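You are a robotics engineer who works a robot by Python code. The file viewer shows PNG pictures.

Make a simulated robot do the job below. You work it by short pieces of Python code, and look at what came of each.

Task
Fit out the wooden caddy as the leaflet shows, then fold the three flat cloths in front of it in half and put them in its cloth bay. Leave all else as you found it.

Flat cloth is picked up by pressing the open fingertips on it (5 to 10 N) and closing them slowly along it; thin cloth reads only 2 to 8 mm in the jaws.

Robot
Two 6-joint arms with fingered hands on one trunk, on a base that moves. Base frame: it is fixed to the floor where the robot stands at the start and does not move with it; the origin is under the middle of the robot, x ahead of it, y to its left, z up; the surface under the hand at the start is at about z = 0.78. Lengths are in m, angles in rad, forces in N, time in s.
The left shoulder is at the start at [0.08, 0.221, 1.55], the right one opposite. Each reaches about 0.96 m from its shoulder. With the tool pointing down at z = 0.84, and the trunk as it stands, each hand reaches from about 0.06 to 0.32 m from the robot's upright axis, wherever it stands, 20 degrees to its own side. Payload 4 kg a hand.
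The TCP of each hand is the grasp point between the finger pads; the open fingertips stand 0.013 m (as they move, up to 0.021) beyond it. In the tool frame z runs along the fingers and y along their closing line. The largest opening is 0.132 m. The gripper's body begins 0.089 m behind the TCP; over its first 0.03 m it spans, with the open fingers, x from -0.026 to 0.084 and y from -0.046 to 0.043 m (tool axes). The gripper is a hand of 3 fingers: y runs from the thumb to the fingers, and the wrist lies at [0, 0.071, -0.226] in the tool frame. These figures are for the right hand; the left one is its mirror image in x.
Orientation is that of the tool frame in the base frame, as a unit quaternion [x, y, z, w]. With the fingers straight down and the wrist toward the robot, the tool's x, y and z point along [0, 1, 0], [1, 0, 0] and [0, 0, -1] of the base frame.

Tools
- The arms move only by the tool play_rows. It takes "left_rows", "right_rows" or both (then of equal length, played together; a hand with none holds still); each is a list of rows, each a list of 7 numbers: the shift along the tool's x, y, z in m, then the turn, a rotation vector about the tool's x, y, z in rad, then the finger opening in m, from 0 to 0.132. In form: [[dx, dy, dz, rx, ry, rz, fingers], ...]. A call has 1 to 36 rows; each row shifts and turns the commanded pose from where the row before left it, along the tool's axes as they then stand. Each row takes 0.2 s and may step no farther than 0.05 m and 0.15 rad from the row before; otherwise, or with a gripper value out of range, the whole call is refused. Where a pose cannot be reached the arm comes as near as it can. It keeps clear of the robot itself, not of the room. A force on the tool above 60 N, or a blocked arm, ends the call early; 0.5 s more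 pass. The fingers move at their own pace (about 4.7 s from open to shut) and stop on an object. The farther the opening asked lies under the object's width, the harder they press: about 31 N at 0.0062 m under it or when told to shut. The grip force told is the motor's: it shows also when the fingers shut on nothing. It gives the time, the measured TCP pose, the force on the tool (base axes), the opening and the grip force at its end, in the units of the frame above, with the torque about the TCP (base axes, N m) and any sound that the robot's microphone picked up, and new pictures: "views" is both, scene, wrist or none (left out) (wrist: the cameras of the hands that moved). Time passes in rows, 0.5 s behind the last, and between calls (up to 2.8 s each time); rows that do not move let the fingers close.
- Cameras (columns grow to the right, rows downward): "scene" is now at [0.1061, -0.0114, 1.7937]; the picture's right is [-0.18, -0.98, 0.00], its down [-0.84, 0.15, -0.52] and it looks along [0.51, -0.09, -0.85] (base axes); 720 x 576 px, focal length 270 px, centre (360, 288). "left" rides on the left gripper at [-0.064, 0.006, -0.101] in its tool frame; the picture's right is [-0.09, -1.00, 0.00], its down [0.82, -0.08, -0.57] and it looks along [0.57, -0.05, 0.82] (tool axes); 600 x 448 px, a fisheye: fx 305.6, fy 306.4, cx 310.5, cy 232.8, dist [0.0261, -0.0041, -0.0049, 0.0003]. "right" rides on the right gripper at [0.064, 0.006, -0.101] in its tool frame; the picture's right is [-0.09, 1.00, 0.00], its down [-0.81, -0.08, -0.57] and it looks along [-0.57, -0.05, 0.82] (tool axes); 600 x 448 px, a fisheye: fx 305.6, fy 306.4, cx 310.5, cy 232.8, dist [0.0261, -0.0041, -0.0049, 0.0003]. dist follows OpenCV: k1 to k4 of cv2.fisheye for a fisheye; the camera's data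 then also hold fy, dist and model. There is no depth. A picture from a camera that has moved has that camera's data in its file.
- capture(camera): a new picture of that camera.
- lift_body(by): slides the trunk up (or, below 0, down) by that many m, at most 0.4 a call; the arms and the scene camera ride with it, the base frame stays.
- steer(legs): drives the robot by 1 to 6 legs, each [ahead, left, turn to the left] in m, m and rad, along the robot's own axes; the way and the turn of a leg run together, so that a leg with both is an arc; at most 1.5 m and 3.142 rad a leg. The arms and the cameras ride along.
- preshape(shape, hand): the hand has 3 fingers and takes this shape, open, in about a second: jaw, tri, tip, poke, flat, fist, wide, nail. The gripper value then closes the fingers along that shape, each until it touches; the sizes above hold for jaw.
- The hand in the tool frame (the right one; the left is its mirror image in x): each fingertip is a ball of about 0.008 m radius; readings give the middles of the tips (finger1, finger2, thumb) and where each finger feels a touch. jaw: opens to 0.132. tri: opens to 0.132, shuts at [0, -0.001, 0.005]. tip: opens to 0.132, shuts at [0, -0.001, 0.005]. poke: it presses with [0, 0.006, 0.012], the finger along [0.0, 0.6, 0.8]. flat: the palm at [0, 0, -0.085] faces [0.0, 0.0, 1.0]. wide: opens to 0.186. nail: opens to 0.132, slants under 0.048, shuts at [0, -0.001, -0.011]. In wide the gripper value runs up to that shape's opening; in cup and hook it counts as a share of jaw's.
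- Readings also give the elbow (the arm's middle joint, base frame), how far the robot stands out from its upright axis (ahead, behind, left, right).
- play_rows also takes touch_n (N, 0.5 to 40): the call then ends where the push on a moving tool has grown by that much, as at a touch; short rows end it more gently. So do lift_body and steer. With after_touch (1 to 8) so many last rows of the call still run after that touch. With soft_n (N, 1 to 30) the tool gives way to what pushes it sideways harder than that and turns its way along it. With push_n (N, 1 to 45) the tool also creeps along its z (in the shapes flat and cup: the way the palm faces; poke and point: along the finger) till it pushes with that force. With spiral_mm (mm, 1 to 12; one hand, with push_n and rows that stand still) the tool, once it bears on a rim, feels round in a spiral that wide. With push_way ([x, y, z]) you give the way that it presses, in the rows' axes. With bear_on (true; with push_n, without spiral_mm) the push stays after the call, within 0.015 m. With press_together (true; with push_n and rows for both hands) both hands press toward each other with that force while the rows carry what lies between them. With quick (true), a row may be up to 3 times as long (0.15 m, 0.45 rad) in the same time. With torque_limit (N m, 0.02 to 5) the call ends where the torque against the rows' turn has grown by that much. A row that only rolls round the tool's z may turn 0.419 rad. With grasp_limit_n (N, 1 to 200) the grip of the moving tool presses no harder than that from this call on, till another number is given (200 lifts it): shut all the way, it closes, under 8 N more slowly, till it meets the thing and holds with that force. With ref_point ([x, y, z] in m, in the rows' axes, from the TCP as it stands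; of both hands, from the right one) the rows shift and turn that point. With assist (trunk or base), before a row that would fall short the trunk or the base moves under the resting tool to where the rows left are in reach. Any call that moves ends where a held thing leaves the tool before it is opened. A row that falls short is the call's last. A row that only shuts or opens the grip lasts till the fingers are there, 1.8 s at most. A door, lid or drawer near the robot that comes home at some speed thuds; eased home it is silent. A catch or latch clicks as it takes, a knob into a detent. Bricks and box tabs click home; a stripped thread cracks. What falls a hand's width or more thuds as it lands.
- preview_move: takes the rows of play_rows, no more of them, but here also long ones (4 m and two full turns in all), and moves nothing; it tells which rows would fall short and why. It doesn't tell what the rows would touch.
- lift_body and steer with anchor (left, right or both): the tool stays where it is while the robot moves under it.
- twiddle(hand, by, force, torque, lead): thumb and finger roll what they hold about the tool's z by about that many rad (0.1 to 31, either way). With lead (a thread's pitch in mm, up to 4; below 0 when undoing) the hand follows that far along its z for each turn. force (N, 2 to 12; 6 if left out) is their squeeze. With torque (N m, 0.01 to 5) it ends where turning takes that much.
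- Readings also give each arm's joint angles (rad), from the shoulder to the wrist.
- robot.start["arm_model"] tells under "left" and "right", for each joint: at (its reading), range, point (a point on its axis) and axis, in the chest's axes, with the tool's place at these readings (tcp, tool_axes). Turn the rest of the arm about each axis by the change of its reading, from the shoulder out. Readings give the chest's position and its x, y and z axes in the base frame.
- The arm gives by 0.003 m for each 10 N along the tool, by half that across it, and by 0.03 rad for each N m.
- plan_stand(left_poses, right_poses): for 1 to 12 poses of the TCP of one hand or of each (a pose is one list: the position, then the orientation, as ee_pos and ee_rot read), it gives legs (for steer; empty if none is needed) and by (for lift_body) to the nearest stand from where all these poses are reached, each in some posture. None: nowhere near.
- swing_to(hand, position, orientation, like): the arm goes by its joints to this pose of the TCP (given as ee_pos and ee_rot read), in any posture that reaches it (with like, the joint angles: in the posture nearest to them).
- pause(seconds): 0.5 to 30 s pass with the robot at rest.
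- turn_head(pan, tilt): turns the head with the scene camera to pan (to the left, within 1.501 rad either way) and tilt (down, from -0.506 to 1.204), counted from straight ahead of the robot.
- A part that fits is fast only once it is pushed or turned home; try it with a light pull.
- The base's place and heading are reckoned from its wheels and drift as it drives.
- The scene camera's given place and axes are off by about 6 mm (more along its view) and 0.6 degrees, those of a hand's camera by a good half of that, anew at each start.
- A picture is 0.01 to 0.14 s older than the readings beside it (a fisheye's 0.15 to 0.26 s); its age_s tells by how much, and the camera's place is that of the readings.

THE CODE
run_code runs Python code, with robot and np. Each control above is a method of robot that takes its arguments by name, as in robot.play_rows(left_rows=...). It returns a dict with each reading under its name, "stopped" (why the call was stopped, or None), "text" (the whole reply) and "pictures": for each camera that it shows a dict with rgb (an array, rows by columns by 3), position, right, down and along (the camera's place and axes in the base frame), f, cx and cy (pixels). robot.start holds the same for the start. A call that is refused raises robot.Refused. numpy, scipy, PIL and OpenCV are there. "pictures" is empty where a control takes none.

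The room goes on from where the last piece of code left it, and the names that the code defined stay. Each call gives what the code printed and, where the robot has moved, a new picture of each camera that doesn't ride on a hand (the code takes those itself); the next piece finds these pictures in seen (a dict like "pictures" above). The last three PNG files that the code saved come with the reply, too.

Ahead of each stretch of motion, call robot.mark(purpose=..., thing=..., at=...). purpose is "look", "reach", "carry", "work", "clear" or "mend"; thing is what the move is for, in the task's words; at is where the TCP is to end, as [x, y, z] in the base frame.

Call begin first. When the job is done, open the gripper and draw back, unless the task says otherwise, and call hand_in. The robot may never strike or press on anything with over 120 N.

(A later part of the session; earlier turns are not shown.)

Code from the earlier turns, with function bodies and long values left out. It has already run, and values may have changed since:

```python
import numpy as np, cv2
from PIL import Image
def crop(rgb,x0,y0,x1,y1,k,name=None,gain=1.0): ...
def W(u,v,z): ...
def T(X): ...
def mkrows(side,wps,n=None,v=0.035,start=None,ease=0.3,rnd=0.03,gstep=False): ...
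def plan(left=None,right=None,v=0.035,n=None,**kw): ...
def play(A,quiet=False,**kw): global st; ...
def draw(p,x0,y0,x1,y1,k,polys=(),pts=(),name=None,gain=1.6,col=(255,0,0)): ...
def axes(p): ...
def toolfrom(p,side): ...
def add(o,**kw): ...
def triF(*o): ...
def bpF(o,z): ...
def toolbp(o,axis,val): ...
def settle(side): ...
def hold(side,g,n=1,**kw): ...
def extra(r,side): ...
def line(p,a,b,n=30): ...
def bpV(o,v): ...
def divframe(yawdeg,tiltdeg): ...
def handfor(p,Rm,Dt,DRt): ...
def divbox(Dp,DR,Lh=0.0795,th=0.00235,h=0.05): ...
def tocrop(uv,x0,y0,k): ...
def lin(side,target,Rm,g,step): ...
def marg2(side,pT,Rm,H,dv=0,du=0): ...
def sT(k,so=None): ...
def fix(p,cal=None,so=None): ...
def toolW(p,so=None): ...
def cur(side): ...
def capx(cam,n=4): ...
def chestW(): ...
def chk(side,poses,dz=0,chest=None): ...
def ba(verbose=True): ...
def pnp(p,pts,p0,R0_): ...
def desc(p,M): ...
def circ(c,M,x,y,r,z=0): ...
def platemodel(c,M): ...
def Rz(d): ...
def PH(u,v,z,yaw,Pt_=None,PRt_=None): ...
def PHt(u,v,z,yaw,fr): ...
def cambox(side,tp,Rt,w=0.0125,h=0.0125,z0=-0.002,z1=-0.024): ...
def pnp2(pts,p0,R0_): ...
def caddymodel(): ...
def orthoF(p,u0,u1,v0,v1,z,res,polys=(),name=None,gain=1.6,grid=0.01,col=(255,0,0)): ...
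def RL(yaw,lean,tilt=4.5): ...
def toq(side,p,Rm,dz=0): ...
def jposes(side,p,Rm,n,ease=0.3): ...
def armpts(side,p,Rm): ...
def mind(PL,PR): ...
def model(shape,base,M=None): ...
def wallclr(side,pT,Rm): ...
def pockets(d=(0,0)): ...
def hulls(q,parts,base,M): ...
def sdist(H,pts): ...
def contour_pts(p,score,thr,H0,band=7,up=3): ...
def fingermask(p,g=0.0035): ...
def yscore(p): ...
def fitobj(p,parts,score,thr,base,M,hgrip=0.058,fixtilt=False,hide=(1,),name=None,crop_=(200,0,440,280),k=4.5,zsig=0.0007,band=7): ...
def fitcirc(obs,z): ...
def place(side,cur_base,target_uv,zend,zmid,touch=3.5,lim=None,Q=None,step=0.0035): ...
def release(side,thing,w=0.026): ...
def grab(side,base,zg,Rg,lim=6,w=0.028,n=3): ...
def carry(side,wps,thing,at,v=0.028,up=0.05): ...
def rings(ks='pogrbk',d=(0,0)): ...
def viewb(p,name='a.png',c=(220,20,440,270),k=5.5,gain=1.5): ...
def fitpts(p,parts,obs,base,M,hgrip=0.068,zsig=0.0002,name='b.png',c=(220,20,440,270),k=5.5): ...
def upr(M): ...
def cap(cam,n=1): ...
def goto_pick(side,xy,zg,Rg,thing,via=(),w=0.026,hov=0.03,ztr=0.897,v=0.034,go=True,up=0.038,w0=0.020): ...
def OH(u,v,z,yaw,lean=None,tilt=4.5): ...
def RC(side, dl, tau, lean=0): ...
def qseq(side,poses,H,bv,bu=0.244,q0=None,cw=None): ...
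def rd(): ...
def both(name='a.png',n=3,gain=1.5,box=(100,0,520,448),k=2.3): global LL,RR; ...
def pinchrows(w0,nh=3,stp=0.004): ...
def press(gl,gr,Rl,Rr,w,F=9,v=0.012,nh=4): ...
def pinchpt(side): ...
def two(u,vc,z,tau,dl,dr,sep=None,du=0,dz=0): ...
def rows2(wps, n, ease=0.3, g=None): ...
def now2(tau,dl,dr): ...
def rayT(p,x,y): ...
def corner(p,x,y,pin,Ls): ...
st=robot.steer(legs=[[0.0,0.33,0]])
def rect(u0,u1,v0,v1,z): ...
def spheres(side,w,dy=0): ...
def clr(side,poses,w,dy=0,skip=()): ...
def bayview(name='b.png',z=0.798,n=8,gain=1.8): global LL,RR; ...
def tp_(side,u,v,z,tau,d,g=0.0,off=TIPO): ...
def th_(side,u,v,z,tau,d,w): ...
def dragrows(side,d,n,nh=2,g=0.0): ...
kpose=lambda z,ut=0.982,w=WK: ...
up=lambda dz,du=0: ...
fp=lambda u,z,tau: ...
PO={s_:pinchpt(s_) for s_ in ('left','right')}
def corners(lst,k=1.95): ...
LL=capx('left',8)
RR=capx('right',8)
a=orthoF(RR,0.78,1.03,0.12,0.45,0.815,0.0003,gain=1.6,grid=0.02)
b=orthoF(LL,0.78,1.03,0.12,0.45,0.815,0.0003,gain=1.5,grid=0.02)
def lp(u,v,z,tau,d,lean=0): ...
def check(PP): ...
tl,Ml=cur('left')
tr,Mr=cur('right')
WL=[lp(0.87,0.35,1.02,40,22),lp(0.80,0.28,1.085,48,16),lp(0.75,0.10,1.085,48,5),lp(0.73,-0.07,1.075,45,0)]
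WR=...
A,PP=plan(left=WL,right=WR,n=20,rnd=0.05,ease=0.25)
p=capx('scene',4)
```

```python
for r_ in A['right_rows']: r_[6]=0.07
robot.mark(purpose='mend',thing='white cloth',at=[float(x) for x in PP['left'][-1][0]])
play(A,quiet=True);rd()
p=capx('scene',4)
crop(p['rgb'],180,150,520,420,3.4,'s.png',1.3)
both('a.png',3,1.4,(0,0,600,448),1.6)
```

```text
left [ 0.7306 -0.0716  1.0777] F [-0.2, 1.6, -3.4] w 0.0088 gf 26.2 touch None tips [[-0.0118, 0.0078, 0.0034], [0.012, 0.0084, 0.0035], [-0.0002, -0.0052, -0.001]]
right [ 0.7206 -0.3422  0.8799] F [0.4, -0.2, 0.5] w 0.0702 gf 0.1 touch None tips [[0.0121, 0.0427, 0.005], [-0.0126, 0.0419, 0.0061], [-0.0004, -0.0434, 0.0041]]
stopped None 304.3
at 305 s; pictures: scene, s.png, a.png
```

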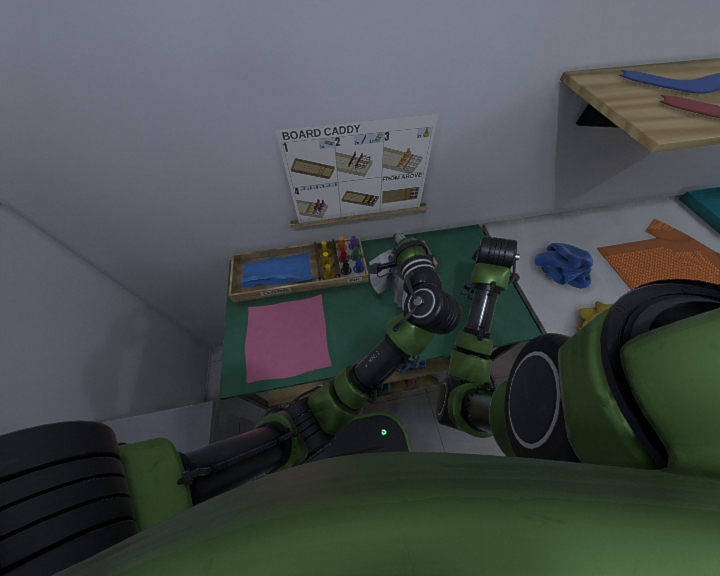

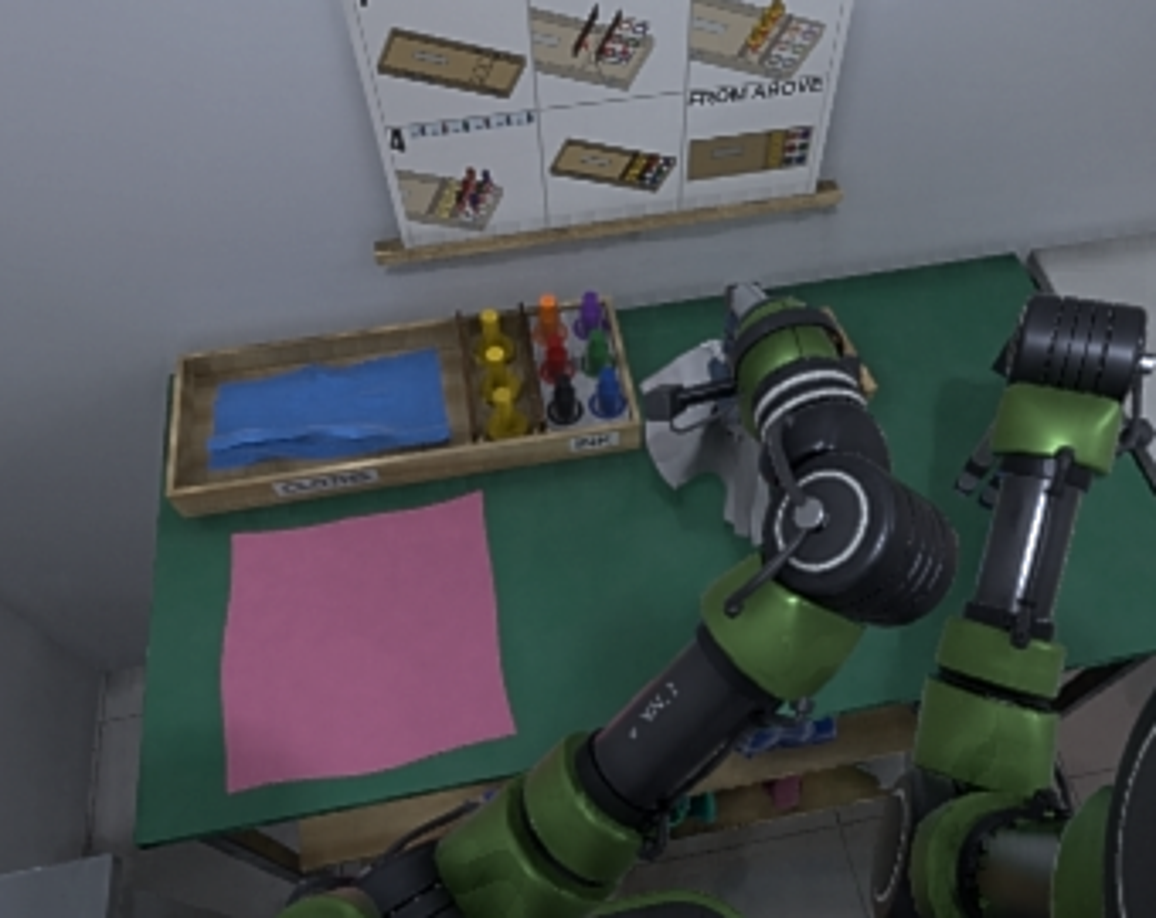

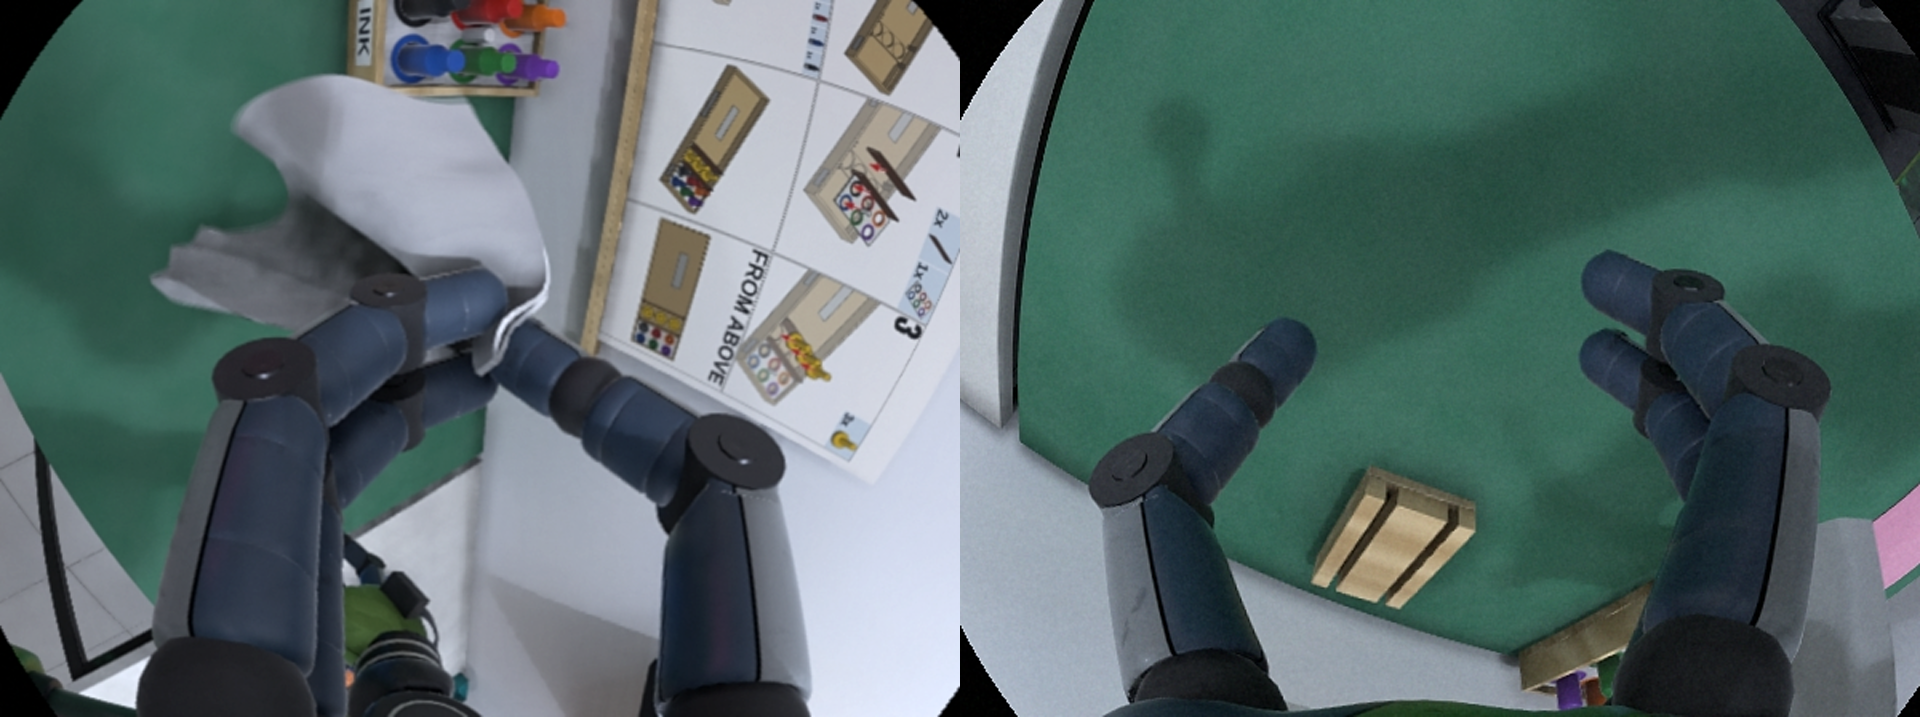

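```python
LL=capx('left',8);RR=capx('right',8);S=capx('scene',8)
a=crop(LL['rgb'],60,20,400,270,4,None,1.5)
b=crop(S['rgb'],355,220,435,325,1000/105,None,1.5)
Image.fromarray(np.hstack([a,b[:1000]])).save('a.png')
crop(RR['rgb'],470,250,600,448,5,'b.png',1.6)
print(T(LL['position']),T(RR['position']),T(S['position']))
```

```text
[ 0.65487336 -0.00296598  1.1448    ] [ 0.66864322 -0.37712397  0.9806    ] [0.34732049 0.09303523 1.593     ]
at 307 s; pictures: b.png
```

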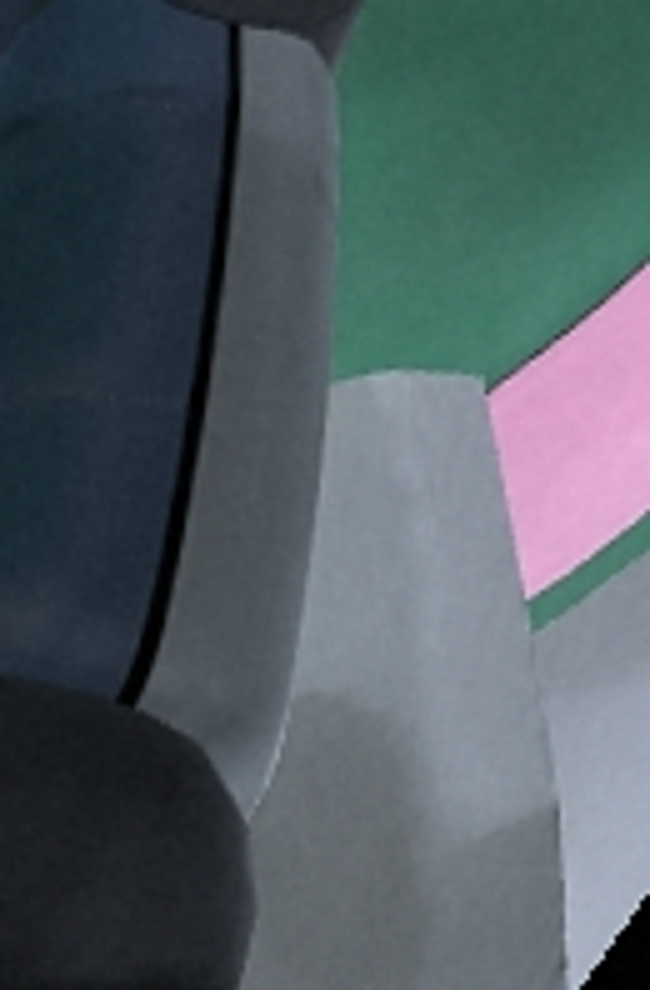

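View a.png

```text
The path a.png is not an absolute path, it should start with `/`. Maybe you meant /a.png?
```

```python
import os
print(os.getcwd())
crop(LL['rgb'],60,20,400,270,4,'l1.png',1.5)
crop(S['rgb'],355,220,435,325,9,'s1.png',1.7)
```

```text
/workdir/runs/start0
at 307 s; pictures: l1.png, s1.png
```

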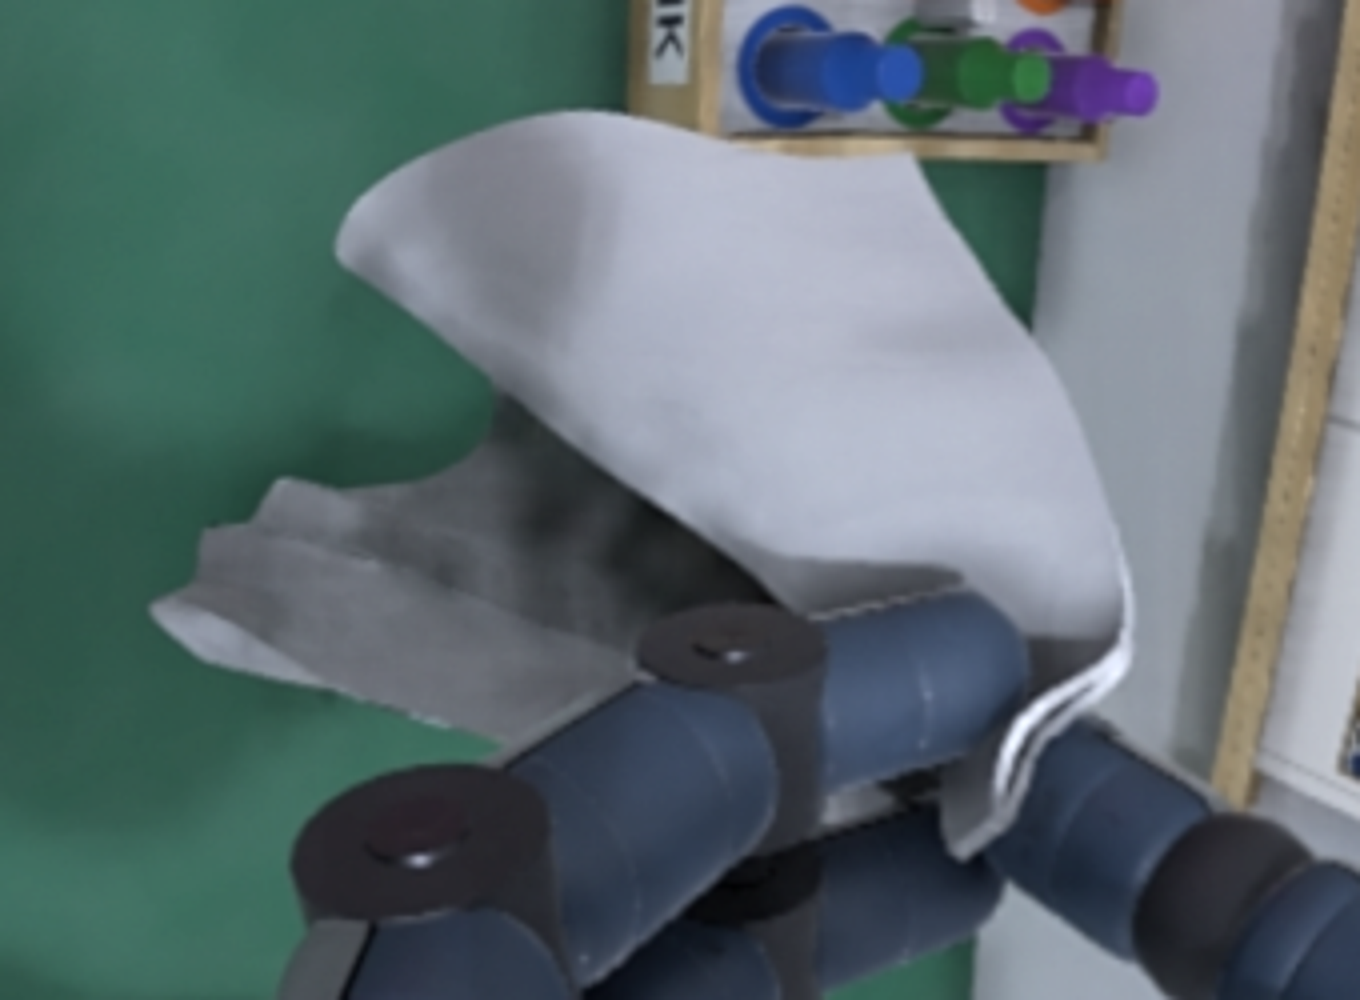

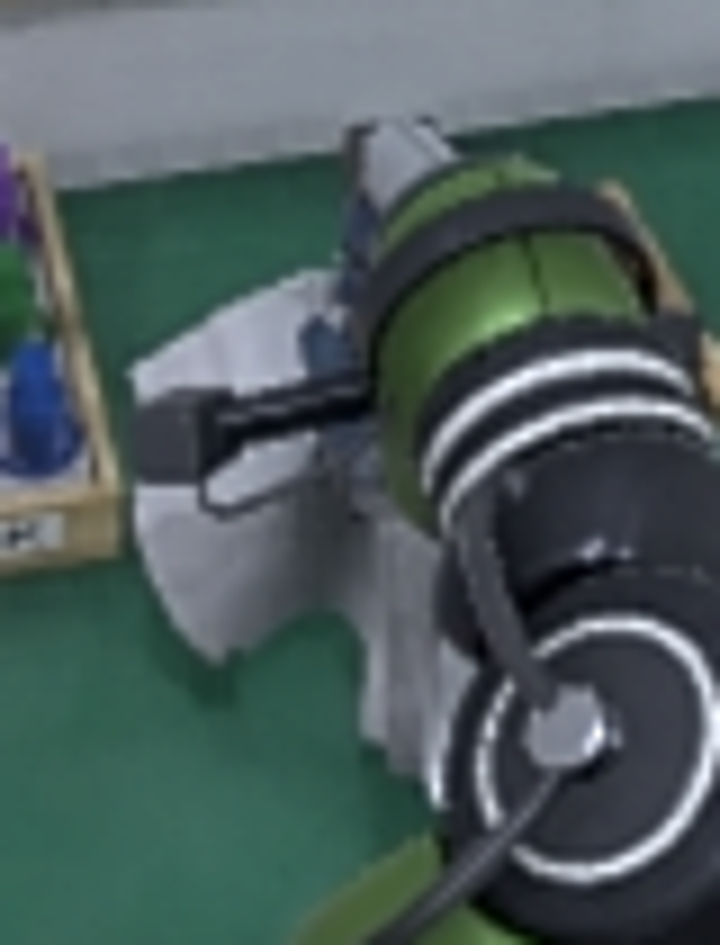

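```python
pin=T(cur('left')[0]+cur('left')[1]@PO['left']);print(pin)
def tF(*obs):
    Am=np.zeros((3,3));b=np.zeros(3);rs=[]
    for p,x,y in obs:
        c,d=rayT(p,x,y);P=np.eye(3)-np.outer(d,d);Am+=P;b+=P@c;rs.append((c,P))
    X=np.linalg.solve(Am,b);return X.round(3),[round(float(np.linalg.norm(P@(X-c))),4) for c,P in rs],round(float(np.linalg.norm(X-pin)),3)
print('near-left corner',tF((LL,288,58.3),(S,369.4,261.1)))
print('curl',tF((LL,144.3,83.8),(S,379.4,293.3)))
print('b1',tF((LL,130,139.5),(S,395.2,302)))
print('b2',tF((LL,110.8,152.5),(S,398.1,305.6)))
print('b3',tF((LL,97.5,171.8),(S,403,309.5)))
for nm,x,y in [('b1',130,139.5),('b2',110.8,152.5),('b3',97.5,171.8),('curl',144.3,83.8)]:
    print(nm,corner(LL,x,y,pin,[0.18,0.2,0.22,0.24]))
print('R corner',corner(RR,470+485/5,250+375/5,pin,[0.22,0.24,0.256]))
c,d=rayT(RR,470+485/5,250+375/5);print([(c+t*d).round(3) for t in (0.25,0.3,0.35)])
```

```text
[ 0.73001324 -0.0715511   1.07553698]
near-left corner (array([ 0.791, -0.019,  0.986]), [0.0006, 0.0006], 0.12)
curl (array([ 0.714, -0.035,  0.931]), [0.0001, 0.0001], 0.15)
b1 (array([ 0.713, -0.09 ,  0.863]), [0.001, 0.001], 0.214)
b2 (array([ 0.691, -0.091,  0.881]), [0.0009, 0.0009], 0.199)
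b3 (array([ 0.676, -0.103,  0.882]), [0.0017, 0.0017], 0.203)
b1 [[-0.024, -0.009, -0.178], [-0.019, -0.015, -0.199], [-0.015, -0.021, -0.218], [-0.011, -0.027, -0.238]]
b2 [[-0.041, -0.014, -0.175], [-0.039, -0.021, -0.195], [-0.036, -0.027, -0.215], [-0.033, -0.033, -0.235]]
b3 [[-0.056, -0.024, -0.169], [-0.054, -0.032, -0.19], [-0.052, -0.039, -0.21], [-0.051, -0.046, -0.23]]
curl [[-0.007, 0.033, -0.177], [-0.002, 0.031, -0.198], [0.004, 0.028, -0.218], [0.01, 0.026, -0.238]]
R corner [[-0.051, -0.004, -0.214], [-0.05, 0.04, -0.231], [-0.048, 0.067, -0.242]]
[array([ 0.676, -0.147,  0.89 ]), array([ 0.678, -0.101,  0.872]), array([ 0.68 , -0.054,  0.853])]
at 307 s; pictures: none, as the robot has not moved
```

```python
def mg(side,pose):
    p0,M0=cur(side)
    rows,PPs=mkrows(side,[pose],n=8)
    q,m=qseq(side,PPs,0,0,q0=np.array(st[side+'_joint angles']),cw=chestW());return round(float(m[-1]),2)
for z in (1.015,0.95,0.88,0.82):
    v={1.015:-0.13,0.95:-0.05,0.88:0.02,0.82:0.08}[z]
    for d in (0,20,40):
        print(z,v,d,[(t,mg('left',lp(0.71,v,z,t,d))) for t in (0,10,20,30,40)])
for u,v,z in ((0.6,-0.31,0.9),(0.65,-0.31,0.9),(0.7,-0.3,0.9),(0.7,-0.25,0.88)):
    print(u,v,z,[(d,t,mg('right',(W(u,v,z),RC('right',d,t),0.07))) for d in (20,30,40,50) for t in (0,15)])
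```

```text
1.015 -0.13 0 [(0, 0.29), (10, 0.39), (20, 0.5), (30, 0.6), (40, 0.69)]
1.015 -0.13 20 [(0, 0.15), (10, 0.23), (20, 0.32), (30, 0.41), (40, 0.49)]
1.015 -0.13 40 [(0, -0.02), (10, 0.05), (20, 0.13), (30, 0.2), (40, 0.27)]
0.95 -0.05 0 [(0, 0.37), (10, 0.48), (20, 0.6), (30, 0.71), (40, 0.74)]
0.95 -0.05 20 [(0, 0.22), (10, 0.32), (20, 0.41), (30, 0.5), (40, 0.57)]
0.95 -0.05 40 [(0, 0.05), (10, 0.13), (20, 0.21), (30, 0.28), (40, 0.35)]
0.88 0.02 0 [(0, 0.53), (10, 0.61), (20, 0.67), (30, 0.68), (40, 0.72)]
0.88 0.02 20 [(0, 0.37), (10, 0.47), (20, 0.56), (30, 0.64), (40, 0.69)]
0.88 0.02 40 [(0, 0.18), (10, 0.26), (20, 0.34), (30, 0.41), (40, 0.46)]
0.82 0.08 0 [(0, 0.5), (10, 0.61), (20, 0.69), (30, 0.71), (40, 0.77)]
0.82 0.08 20 [(0, 0.53), (10, 0.64), (20, 0.73), (30, 0.76), (40, 0.81)]
0.82 0.08 40 [(0, 0.33), (10, 0.42), (20, 0.5), (30, 0.56), (40, 0.59)]
0.6 -0.31 0.9 [(20, 0, -0.41), (20, 15, -0.56), (30, 0, -0.23), (30, 15, -0.33), (40, 0, -0.04), (40, 15, -0.09), (50, 0, 0.15), (50, 15, 0.15)]
0.65 -0.31 0.9 [(20, 0, -0.33), (20, 15, -0.43), (30, 0, -0.14), (30, 15, -0.2), (40, 0, 0.04), (40, 15, 0.03), (50, 0, 0.21), (50, 15, 0.25)]
0.7 -0.3 0.9 [(20, 0, -0.24), (20, 15, -0.3), (30, 0, -0.06), (30, 15, -0.07), (40, 0, 0.12), (40, 15, 0.15), (50, 0, 0.29), (50, 15, 0.34)]
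0.7 -0.25 0.88 [(20, 0, -0.12), (20, 15, -0.16), (30, 0, 0.06), (30, 15, 0.08), (40, 0, 0.25), (40, 15, 0.32), (50, 0, 0.42), (50, 15, 0.34)]
at 307 s; pictures: none, as the robot has not moved
```

```python
A,PP=plan(left=[lp(0.715,-0.135,1.035,15,15)],right=[(W(0.61,-0.32,0.885),RC('right',49,0),0.07)],n=8)
for r_ in A['right_rows']: r_[6]=0.07
check(PP)
pv=robot.preview_move(**A);print(pv['text'][:400])
```

```text
left rows 8 min margin 0.3 at 7 end 0.3 [-1.06  0.62  0.    1.58 -0.9  -1.7  -2.17]
right rows 8 min margin 0.13 at 6 end 0.13 [ 0.56 -0.19  0.    2.28 -0.2  -1.41 -2.87]
left [0.65 0.65 0.57 0.5  0.43 0.37 0.32 0.3 ] dq 0.08 [-1.06  0.62  0.    1.58 -0.9  -1.7  -2.17]
right [0.2  0.19 0.18 0.17 0.16 0.15 0.13 0.13] dq 0.05 [ 0.56 -0.19  0.    2.28 -0.2  -1.41 -2.87]
arms [0.2  0.19 0.18 0.18 0.17 0.17 0.16 0.16]
every row is in reach
left fingertips at the last pose, as now bent (base frame): [[0.715, -0.058, 1.03], [0.723, -0.08, 1.032], [0.73, -0.065, 1.038]]
right fingertips at the last pose, as now bent (base frame): [[0.594, -0.24, 0.881], [0.611, -0.222, 0.88], [0.665, -0.291, 0.882]]
at 307 s; pictures: scene
```

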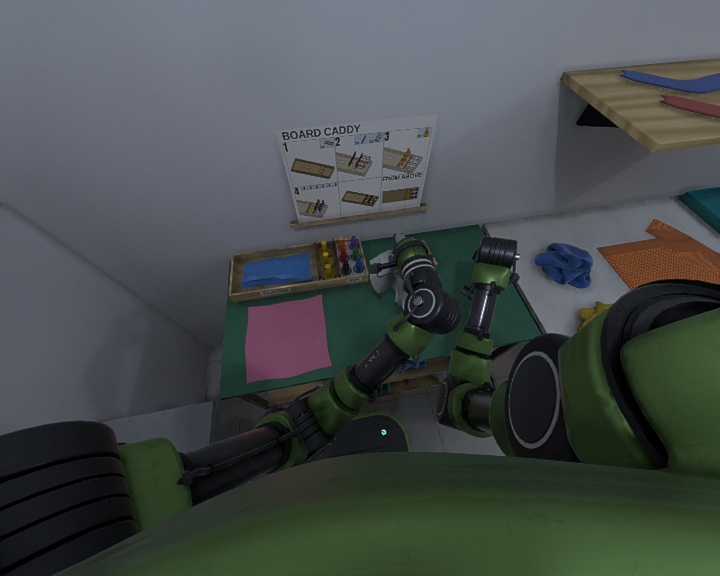

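```python
robot.mark(purpose='mend',thing='white cloth',at=[float(x) for x in PP['left'][-1][0]])
play(A,quiet=True);rd()
LL=capx('left',6);RR=capx('right',6);S=capx('scene',6)
crop(LL['rgb'],100,20,440,300,3.6,'l1.png',1.5)
crop(RR['rgb'],150,168,490,448,3.6,'r1.png',1.5)
crop(S['rgb'],355,220,475,345,8,'s1.png',1.7)
```

```text
left [ 0.7164 -0.1342  1.0363] F [-0.1, -0.3, -1.1] w 0.0088 gf 25.9 touch None tips [[-0.0118, 0.0078, 0.0034], [0.012, 0.0084, 0.0035], [0.0, -0.0033, -0.0012]]
right [ 0.6101 -0.3201  0.886 ] F [0.6, 0.1, 0.6] w 0.0702 gf 0.0 touch None tips [[0.0121, 0.0427, 0.005], [-0.0126, 0.0419, 0.0061], [-0.0004, -0.0434, 0.0041]]
stopped None 309.2
at 310 s; pictures: scene, l1.png, r1.png, s1.png
```

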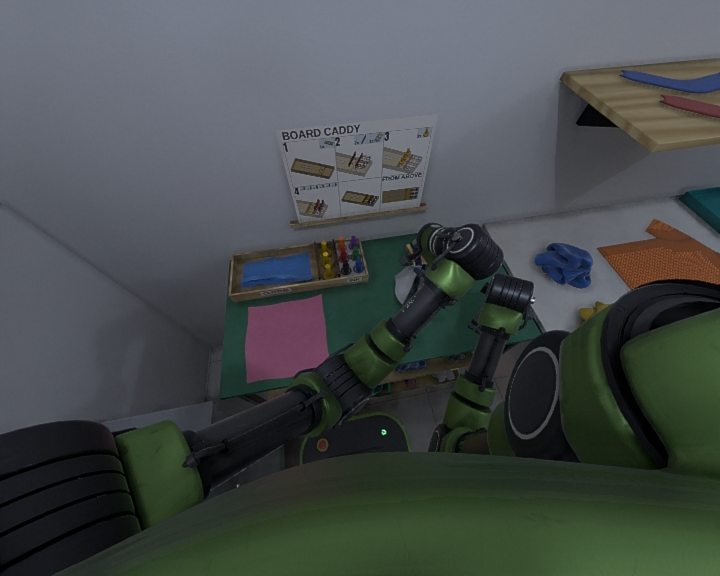

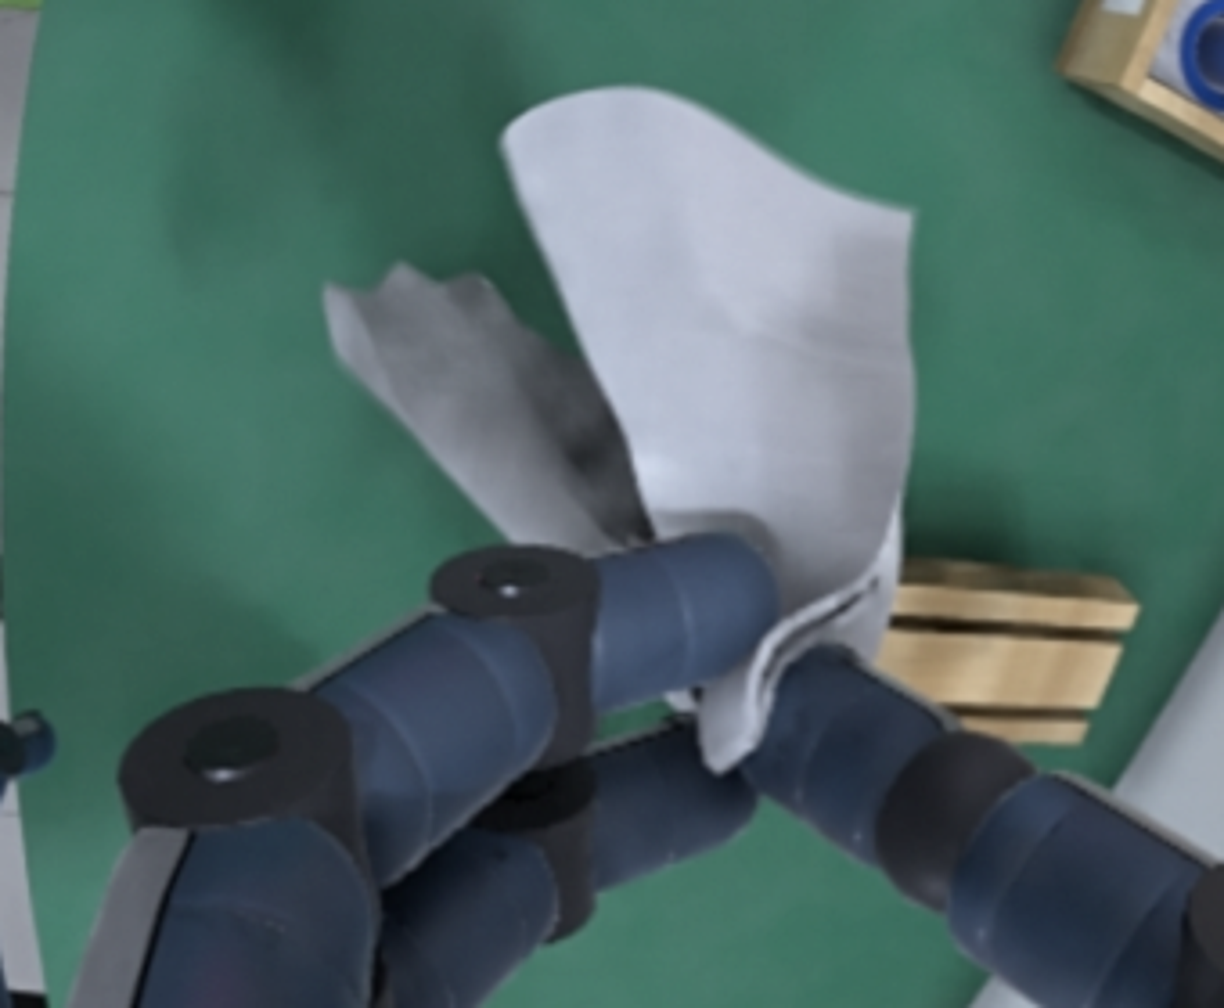

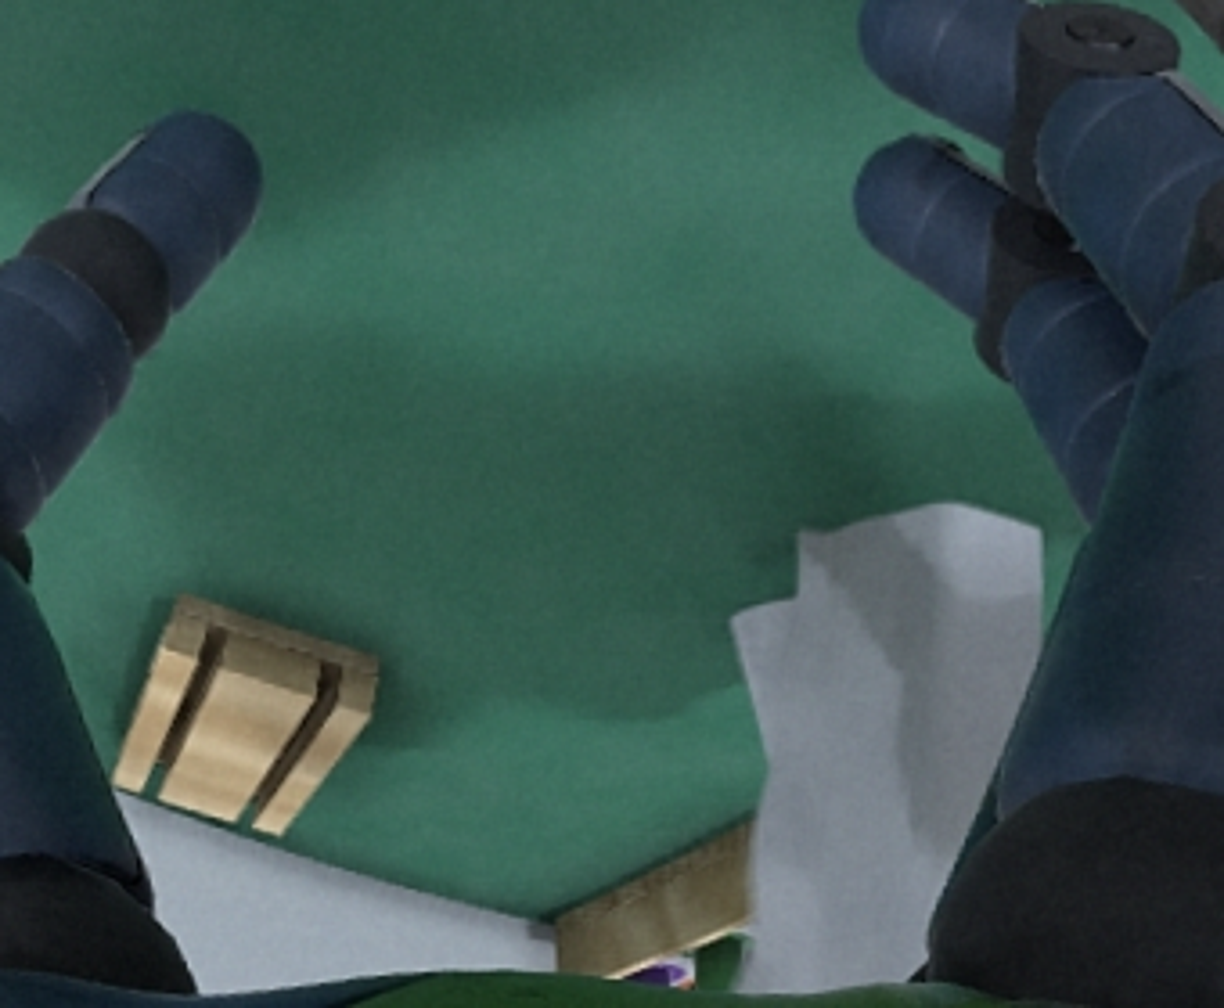

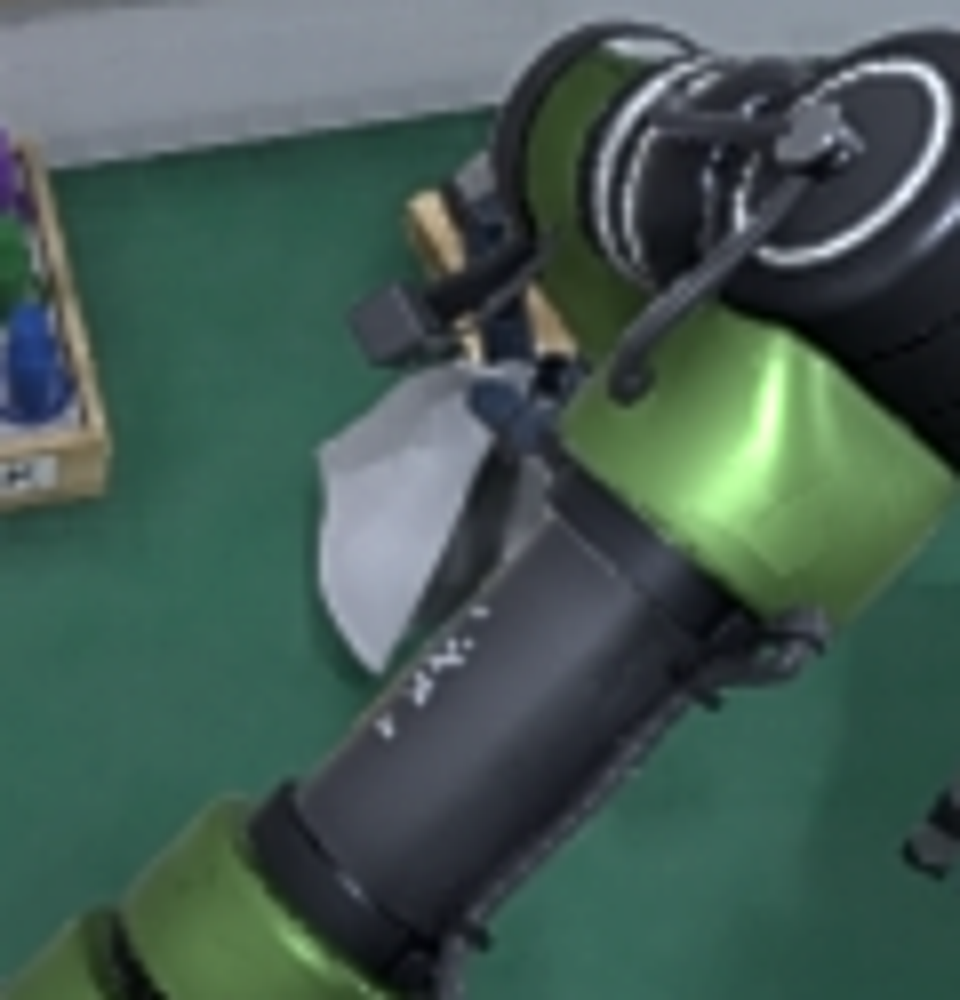

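```python
pin=T(cur('left')[0]+cur('left')[1]@PO['left']);print(pin)
Lc=lambda x,y:(LL,100+x/3.6,20+y/3.6); Rc=lambda x,y:(RR,150+x/3.6,168+y/3.6); Sc=lambda x,y:(S,355+x/8,220+y/8)
print('corner',tF(Lc(912,212),Sc(318,452)));print('curl',tF(Lc(503,135),Sc(378,672)))
for nm,q in dict(P1=(732,620),P2=(798,532),P3=(950,502),P4=(1040,530)).items():
    for n2,q2 in dict(b3=(325,285),b2=(402,263),b1=(482,275)).items():
        print(nm,n2,tF(Rc(*q),Lc(*q2)))
    print(nm,corner(*Rc(*q),pin,[0.2,0.22,0.24]))
    c,d=rayT(*Rc(*q));print([(c+t*d).round(3) for t in (0.24,0.27,0.30,0.33)])
```

```text
[ 0.71486541 -0.13487485  1.0347565 ]
corner (array([ 0.746, -0.086,  0.955]), [0.0008, 0.0008], 0.099)
curl (array([ 0.684, -0.099,  0.901]), [0.0006, 0.0006], 0.142)
P1 b3 (array([ 0.681, -0.179,  0.836]), [0.037, 0.037], 0.207)
P1 b2 (array([ 0.697, -0.17 ,  0.823]), [0.0328, 0.0328], 0.215)
P1 b1 (array([ 0.714, -0.165,  0.813]), [0.0244, 0.0244], 0.224)
P1 [[-0.017, -0.08, -0.183], [0.015, -0.047, -0.214], [0.037, -0.025, -0.236]]
[array([ 0.696, -0.216,  0.853]), array([ 0.714, -0.198,  0.836]), array([ 0.731, -0.181,  0.819]), array([ 0.749, -0.163,  0.802])]
P2 b3 (array([ 0.673, -0.176,  0.816]), [0.0265, 0.0265], 0.227)
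P2 b2 (array([ 0.689, -0.166,  0.801]), [0.0211, 0.0211], 0.237)
P2 b1 (array([ 0.706, -0.161,  0.791]), [0.0114, 0.0114], 0.245)
P2 [[-0.066, -0.111, -0.16], [-0.026, -0.063, -0.209], [-0.003, -0.036, -0.237]]
[array([ 0.678, -0.212,  0.84 ]), array([ 0.693, -0.194,  0.821]), array([ 0.708, -0.176,  0.803]), array([ 0.723, -0.158,  0.784])]
P3 b3 (array([ 0.659, -0.163,  0.818]), [0.0078, 0.0078], 0.225)
P3 b2 (array([ 0.672, -0.152,  0.807]), [0.0011, 0.0011], 0.233)
P3 b1 (array([ 0.687, -0.148,  0.801]), [0.0093, 0.0093], 0.236)
P3 [[-0.085, -0.094, -0.159], [-0.053, -0.038, -0.21], [-0.036, -0.008, -0.237]]
[array([ 0.651, -0.192,  0.842]), array([ 0.663, -0.171,  0.823]), array([ 0.675, -0.151,  0.805]), array([ 0.687, -0.13 ,  0.786])]
P4 b3 (array([ 0.652, -0.155,  0.834]), [0.0008, 0.0008], 0.212)
P4 b2 (array([ 0.664, -0.145,  0.824]), [0.0077, 0.0077], 0.217)
P4 b1 (array([ 0.677, -0.141,  0.821]), [0.0177, 0.0177], 0.217)
P4 [[-0.079, -0.052, -0.176], [-0.057, -0.005, -0.212], [-0.043, 0.024, -0.235]]
[array([ 0.64 , -0.178,  0.851]), array([ 0.651, -0.156,  0.834]), array([ 0.661, -0.133,  0.817]), array([ 0.672, -0.111,  0.8  ])]
at 310 s; pictures: none, as the robot has not moved
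```

```python
RR=capx('right',16);LL=capx('left',16)
def stretch(p,x0,y0,x1,y1,k,lo,hi,name=None):
    g=p['rgb'].astype(np.float32)[y0:y1,x0:x1].mean(2)
    g=cv2.resize(np.clip((g-lo)/(hi-lo),0,1)*255,None,fx=k,fy=k,interpolation=cv2.INTER_CUBIC)
    im=np.clip(g,0,255).astype(np.uint8)
    if name: Image.fromarray(im).save(name)
    return im
print(np.percentile(RR['rgb'][330:430,370:410].mean(2),[2,50,98]))
stretch(RR,335,290,455,448,7,65,115,'r1.png')
stretch(LL,175,70,300,200,8,20,115,'l1.png')
```

```text
[69.33333333 89.         96.66666667]
at 310 s; pictures: r1.png, l1.png
```

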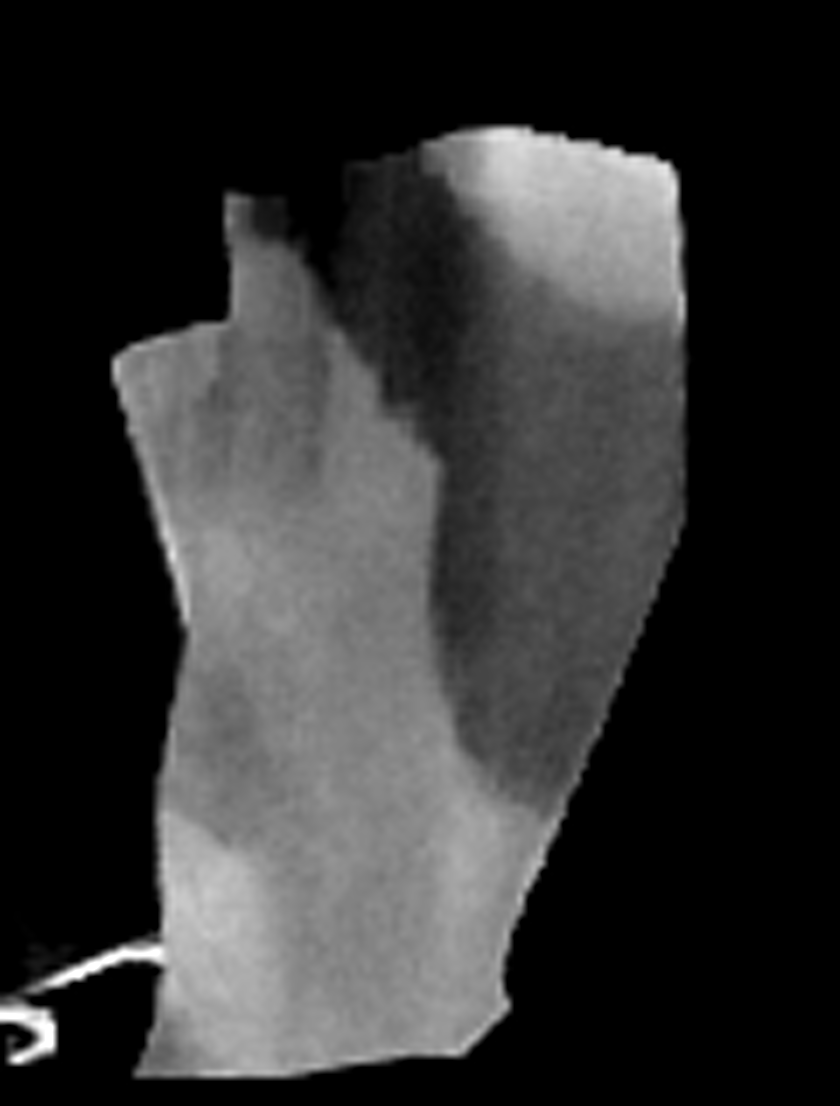

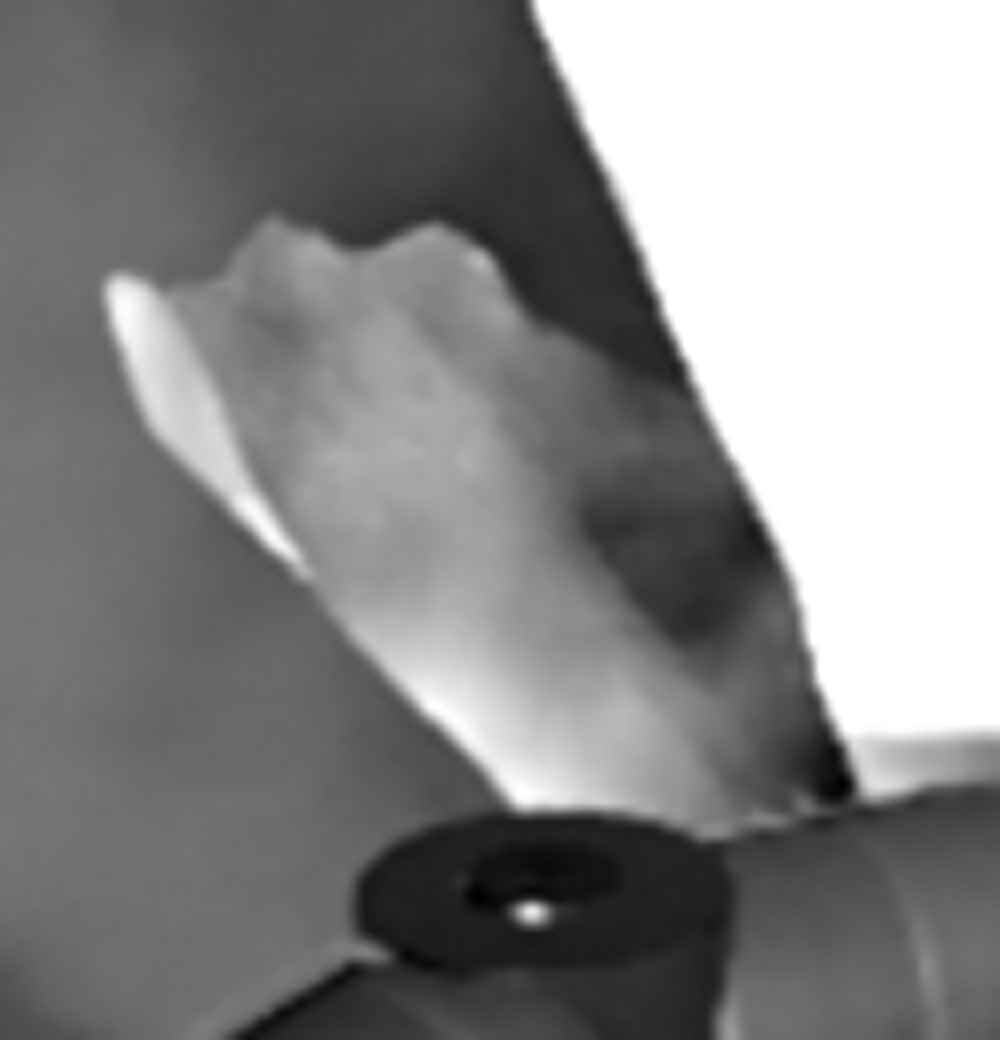

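```python
WL=[lp(0.712,-0.115,0.995,18,16),lp(0.70,-0.035,0.935,24,18),lp(0.678,0.035,0.875,32,21),lp(0.652,0.078,0.838,36,22)]
WR=[(W(0.615,-0.30,0.885),RC('right',46,0),0.07),(W(0.655,-0.185,0.872),RC('right',28,0),0.07)]
A,PP=plan(left=WL,right=WR,n=18)
for r_ in A['right_rows']: r_[6]=0.07
check(PP)
print([T(p_).round(3) for p_,M in PP['left']][::2]);print([T(p_).round(3) for p_,M in PP['right']][::2])
pv=robot.preview_move(**A);print(pv['text'][:100])
```

```text
left rows 18 min margin 0.31 at 0 end 0.64 [-1.08 -0.2   0.    1.91 -1.26 -1.37 -1.54]
right rows 18 min margin 0.13 at 0 end 0.19 [ 0.13 -0.24  0.    2.28 -0.24 -1.38 -2.81]
left [0.31 0.33 0.34 0.37 0.39 0.41 0.43 0.46 0.49 0.52 0.55 0.57 0.6  0.61 0.62 0.63 0.63 0.64] dq 0.07 [-1.08 -0.2   0.    1.91 -1.26 -1.37 -1.54]
right [0.13 0.13 0.13 0.14 0.14 0.14 0.15 0.15 0.16 0.16 0.17 0.18 0.18 0.19 0.19 0.19 0.19 0.19] dq 0.03 [ 0.13 -0.24  0.    2.28 -0.24 -1.38 -2.81]
arms [0.16 0.15 0.15 0.14 0.14 0.14 0.14 0.14 0.14 0.15 0.15 0.16 0.16 0.17 0.18 0.19 0.2  0.2 ]
[array([ 0.716, -0.132,  1.032]), array([ 0.715, -0.122,  1.012]), array([ 0.711, -0.098,  0.984]), array([ 0.706, -0.064,  0.959]), array([ 0.699, -0.03 ,  0.933]), array([0.69 , 0.002, 0.906]), array([0.679, 0.033, 0.879]), array([0.664, 0.06 , 0.856]), array([0.655, 0.075, 0.843])]
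[array([ 0.611, -0.318,  0.886]), array([ 0.613, -0.307,  0.885]), array([ 0.618, -0.29 ,  0.884]), array([ 0.625, -0.271,  0.882]), array([ 0.632, -0.252,  0.88 ]), array([ 0.638, -0.233,  0.877]), array([ 0.645, -0.214,  0.875]), array([ 0.651, -0.197,  0.873]), array([ 0.654, -0.187,  0.872])]
every row is in reach
left fingertips at the last pose, as now bent (base frame): [[0.634, 0.148, 0.
at 310 s; pictures: scene
```

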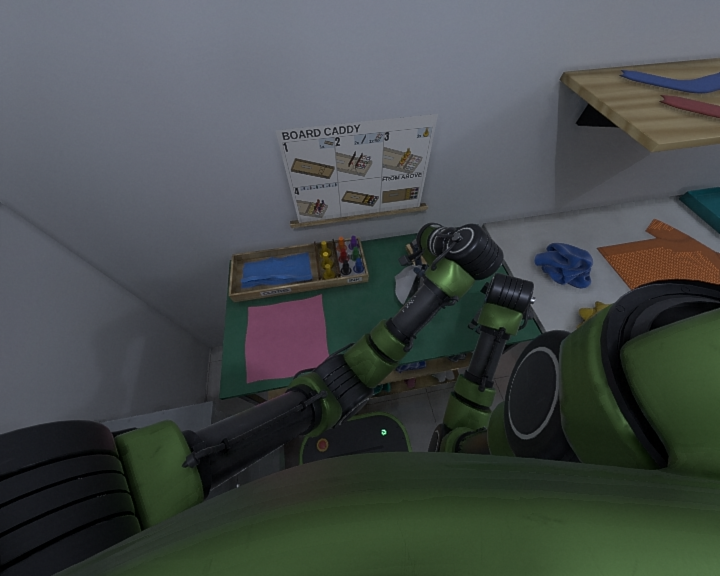

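```python
rr,pr=mkrows('right',WR[-1:],n=13)
A['right_rows']=[[0,0,0,0,0,0,0.07]]*5+rr;PP['right']=[cur('right')]*5+pr
for r_ in A['right_rows']: r_[6]=0.07
check(PP)
if min(mind(PP['left'],PP['right']))>=0.148:
    robot.mark(purpose='mend',thing='white cloth',at=[float(x) for x in PP['left'][-1][0]])
    play(A,quiet=True);rd()
    both('a.png',6,1.4,(0,0,600,448),1.6)
    S=capx('scene',6);crop(S['rgb'],300,240,470,380,7,'s1.png',1.5)
    Image.fromarray(orthoF(RR,0.60,0.84,-0.2,0.14,0.786,0.00028,gain=1.6,grid=0.02)).save('o.png')
```

```text
left [0.31 0.33 0.34 0.37 0.39 0.41 0.43 0.46 0.49 0.52 0.55 0.57 0.6  0.61 0.62 0.63 0.63 0.64] dq 0.07 [-1.08 -0.2   0.    1.91 -1.26 -1.37 -1.54]
right [0.13 0.13 0.13 0.13 0.13 0.13 0.13 0.14 0.14 0.15 0.16 0.16 0.17 0.18 0.18 0.19 0.19 0.19] dq 0.04 [ 0.13 -0.24  0.    2.28 -0.24 -1.38 -2.81]
arms [0.16 0.16 0.15 0.16 0.16 0.16 0.16 0.16 0.16 0.16 0.16 0.17 0.17 0.18 0.19 0.19 0.2  0.2 ]
left [0.6523 0.0796 0.841 ] F [-0.1, 0.1, -2.5] w 0.0088 gf 26.2 touch None tips [[-0.0118, 0.0078, 0.0034], [0.012, 0.0084, 0.0035], [0.0, -0.0033, -0.0012]]
right [ 0.655  -0.1844  0.8722] F [-0.4, -0.2, 0.5] w 0.0702 gf 0.0 touch None tips [[0.0121, 0.0427, 0.005], [-0.0126, 0.0419, 0.0061], [-0.0004, -0.0434, 0.0041]]
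stopped None 314.4
at 314 s; pictures: scene, a.png, s1.png, o.png
```

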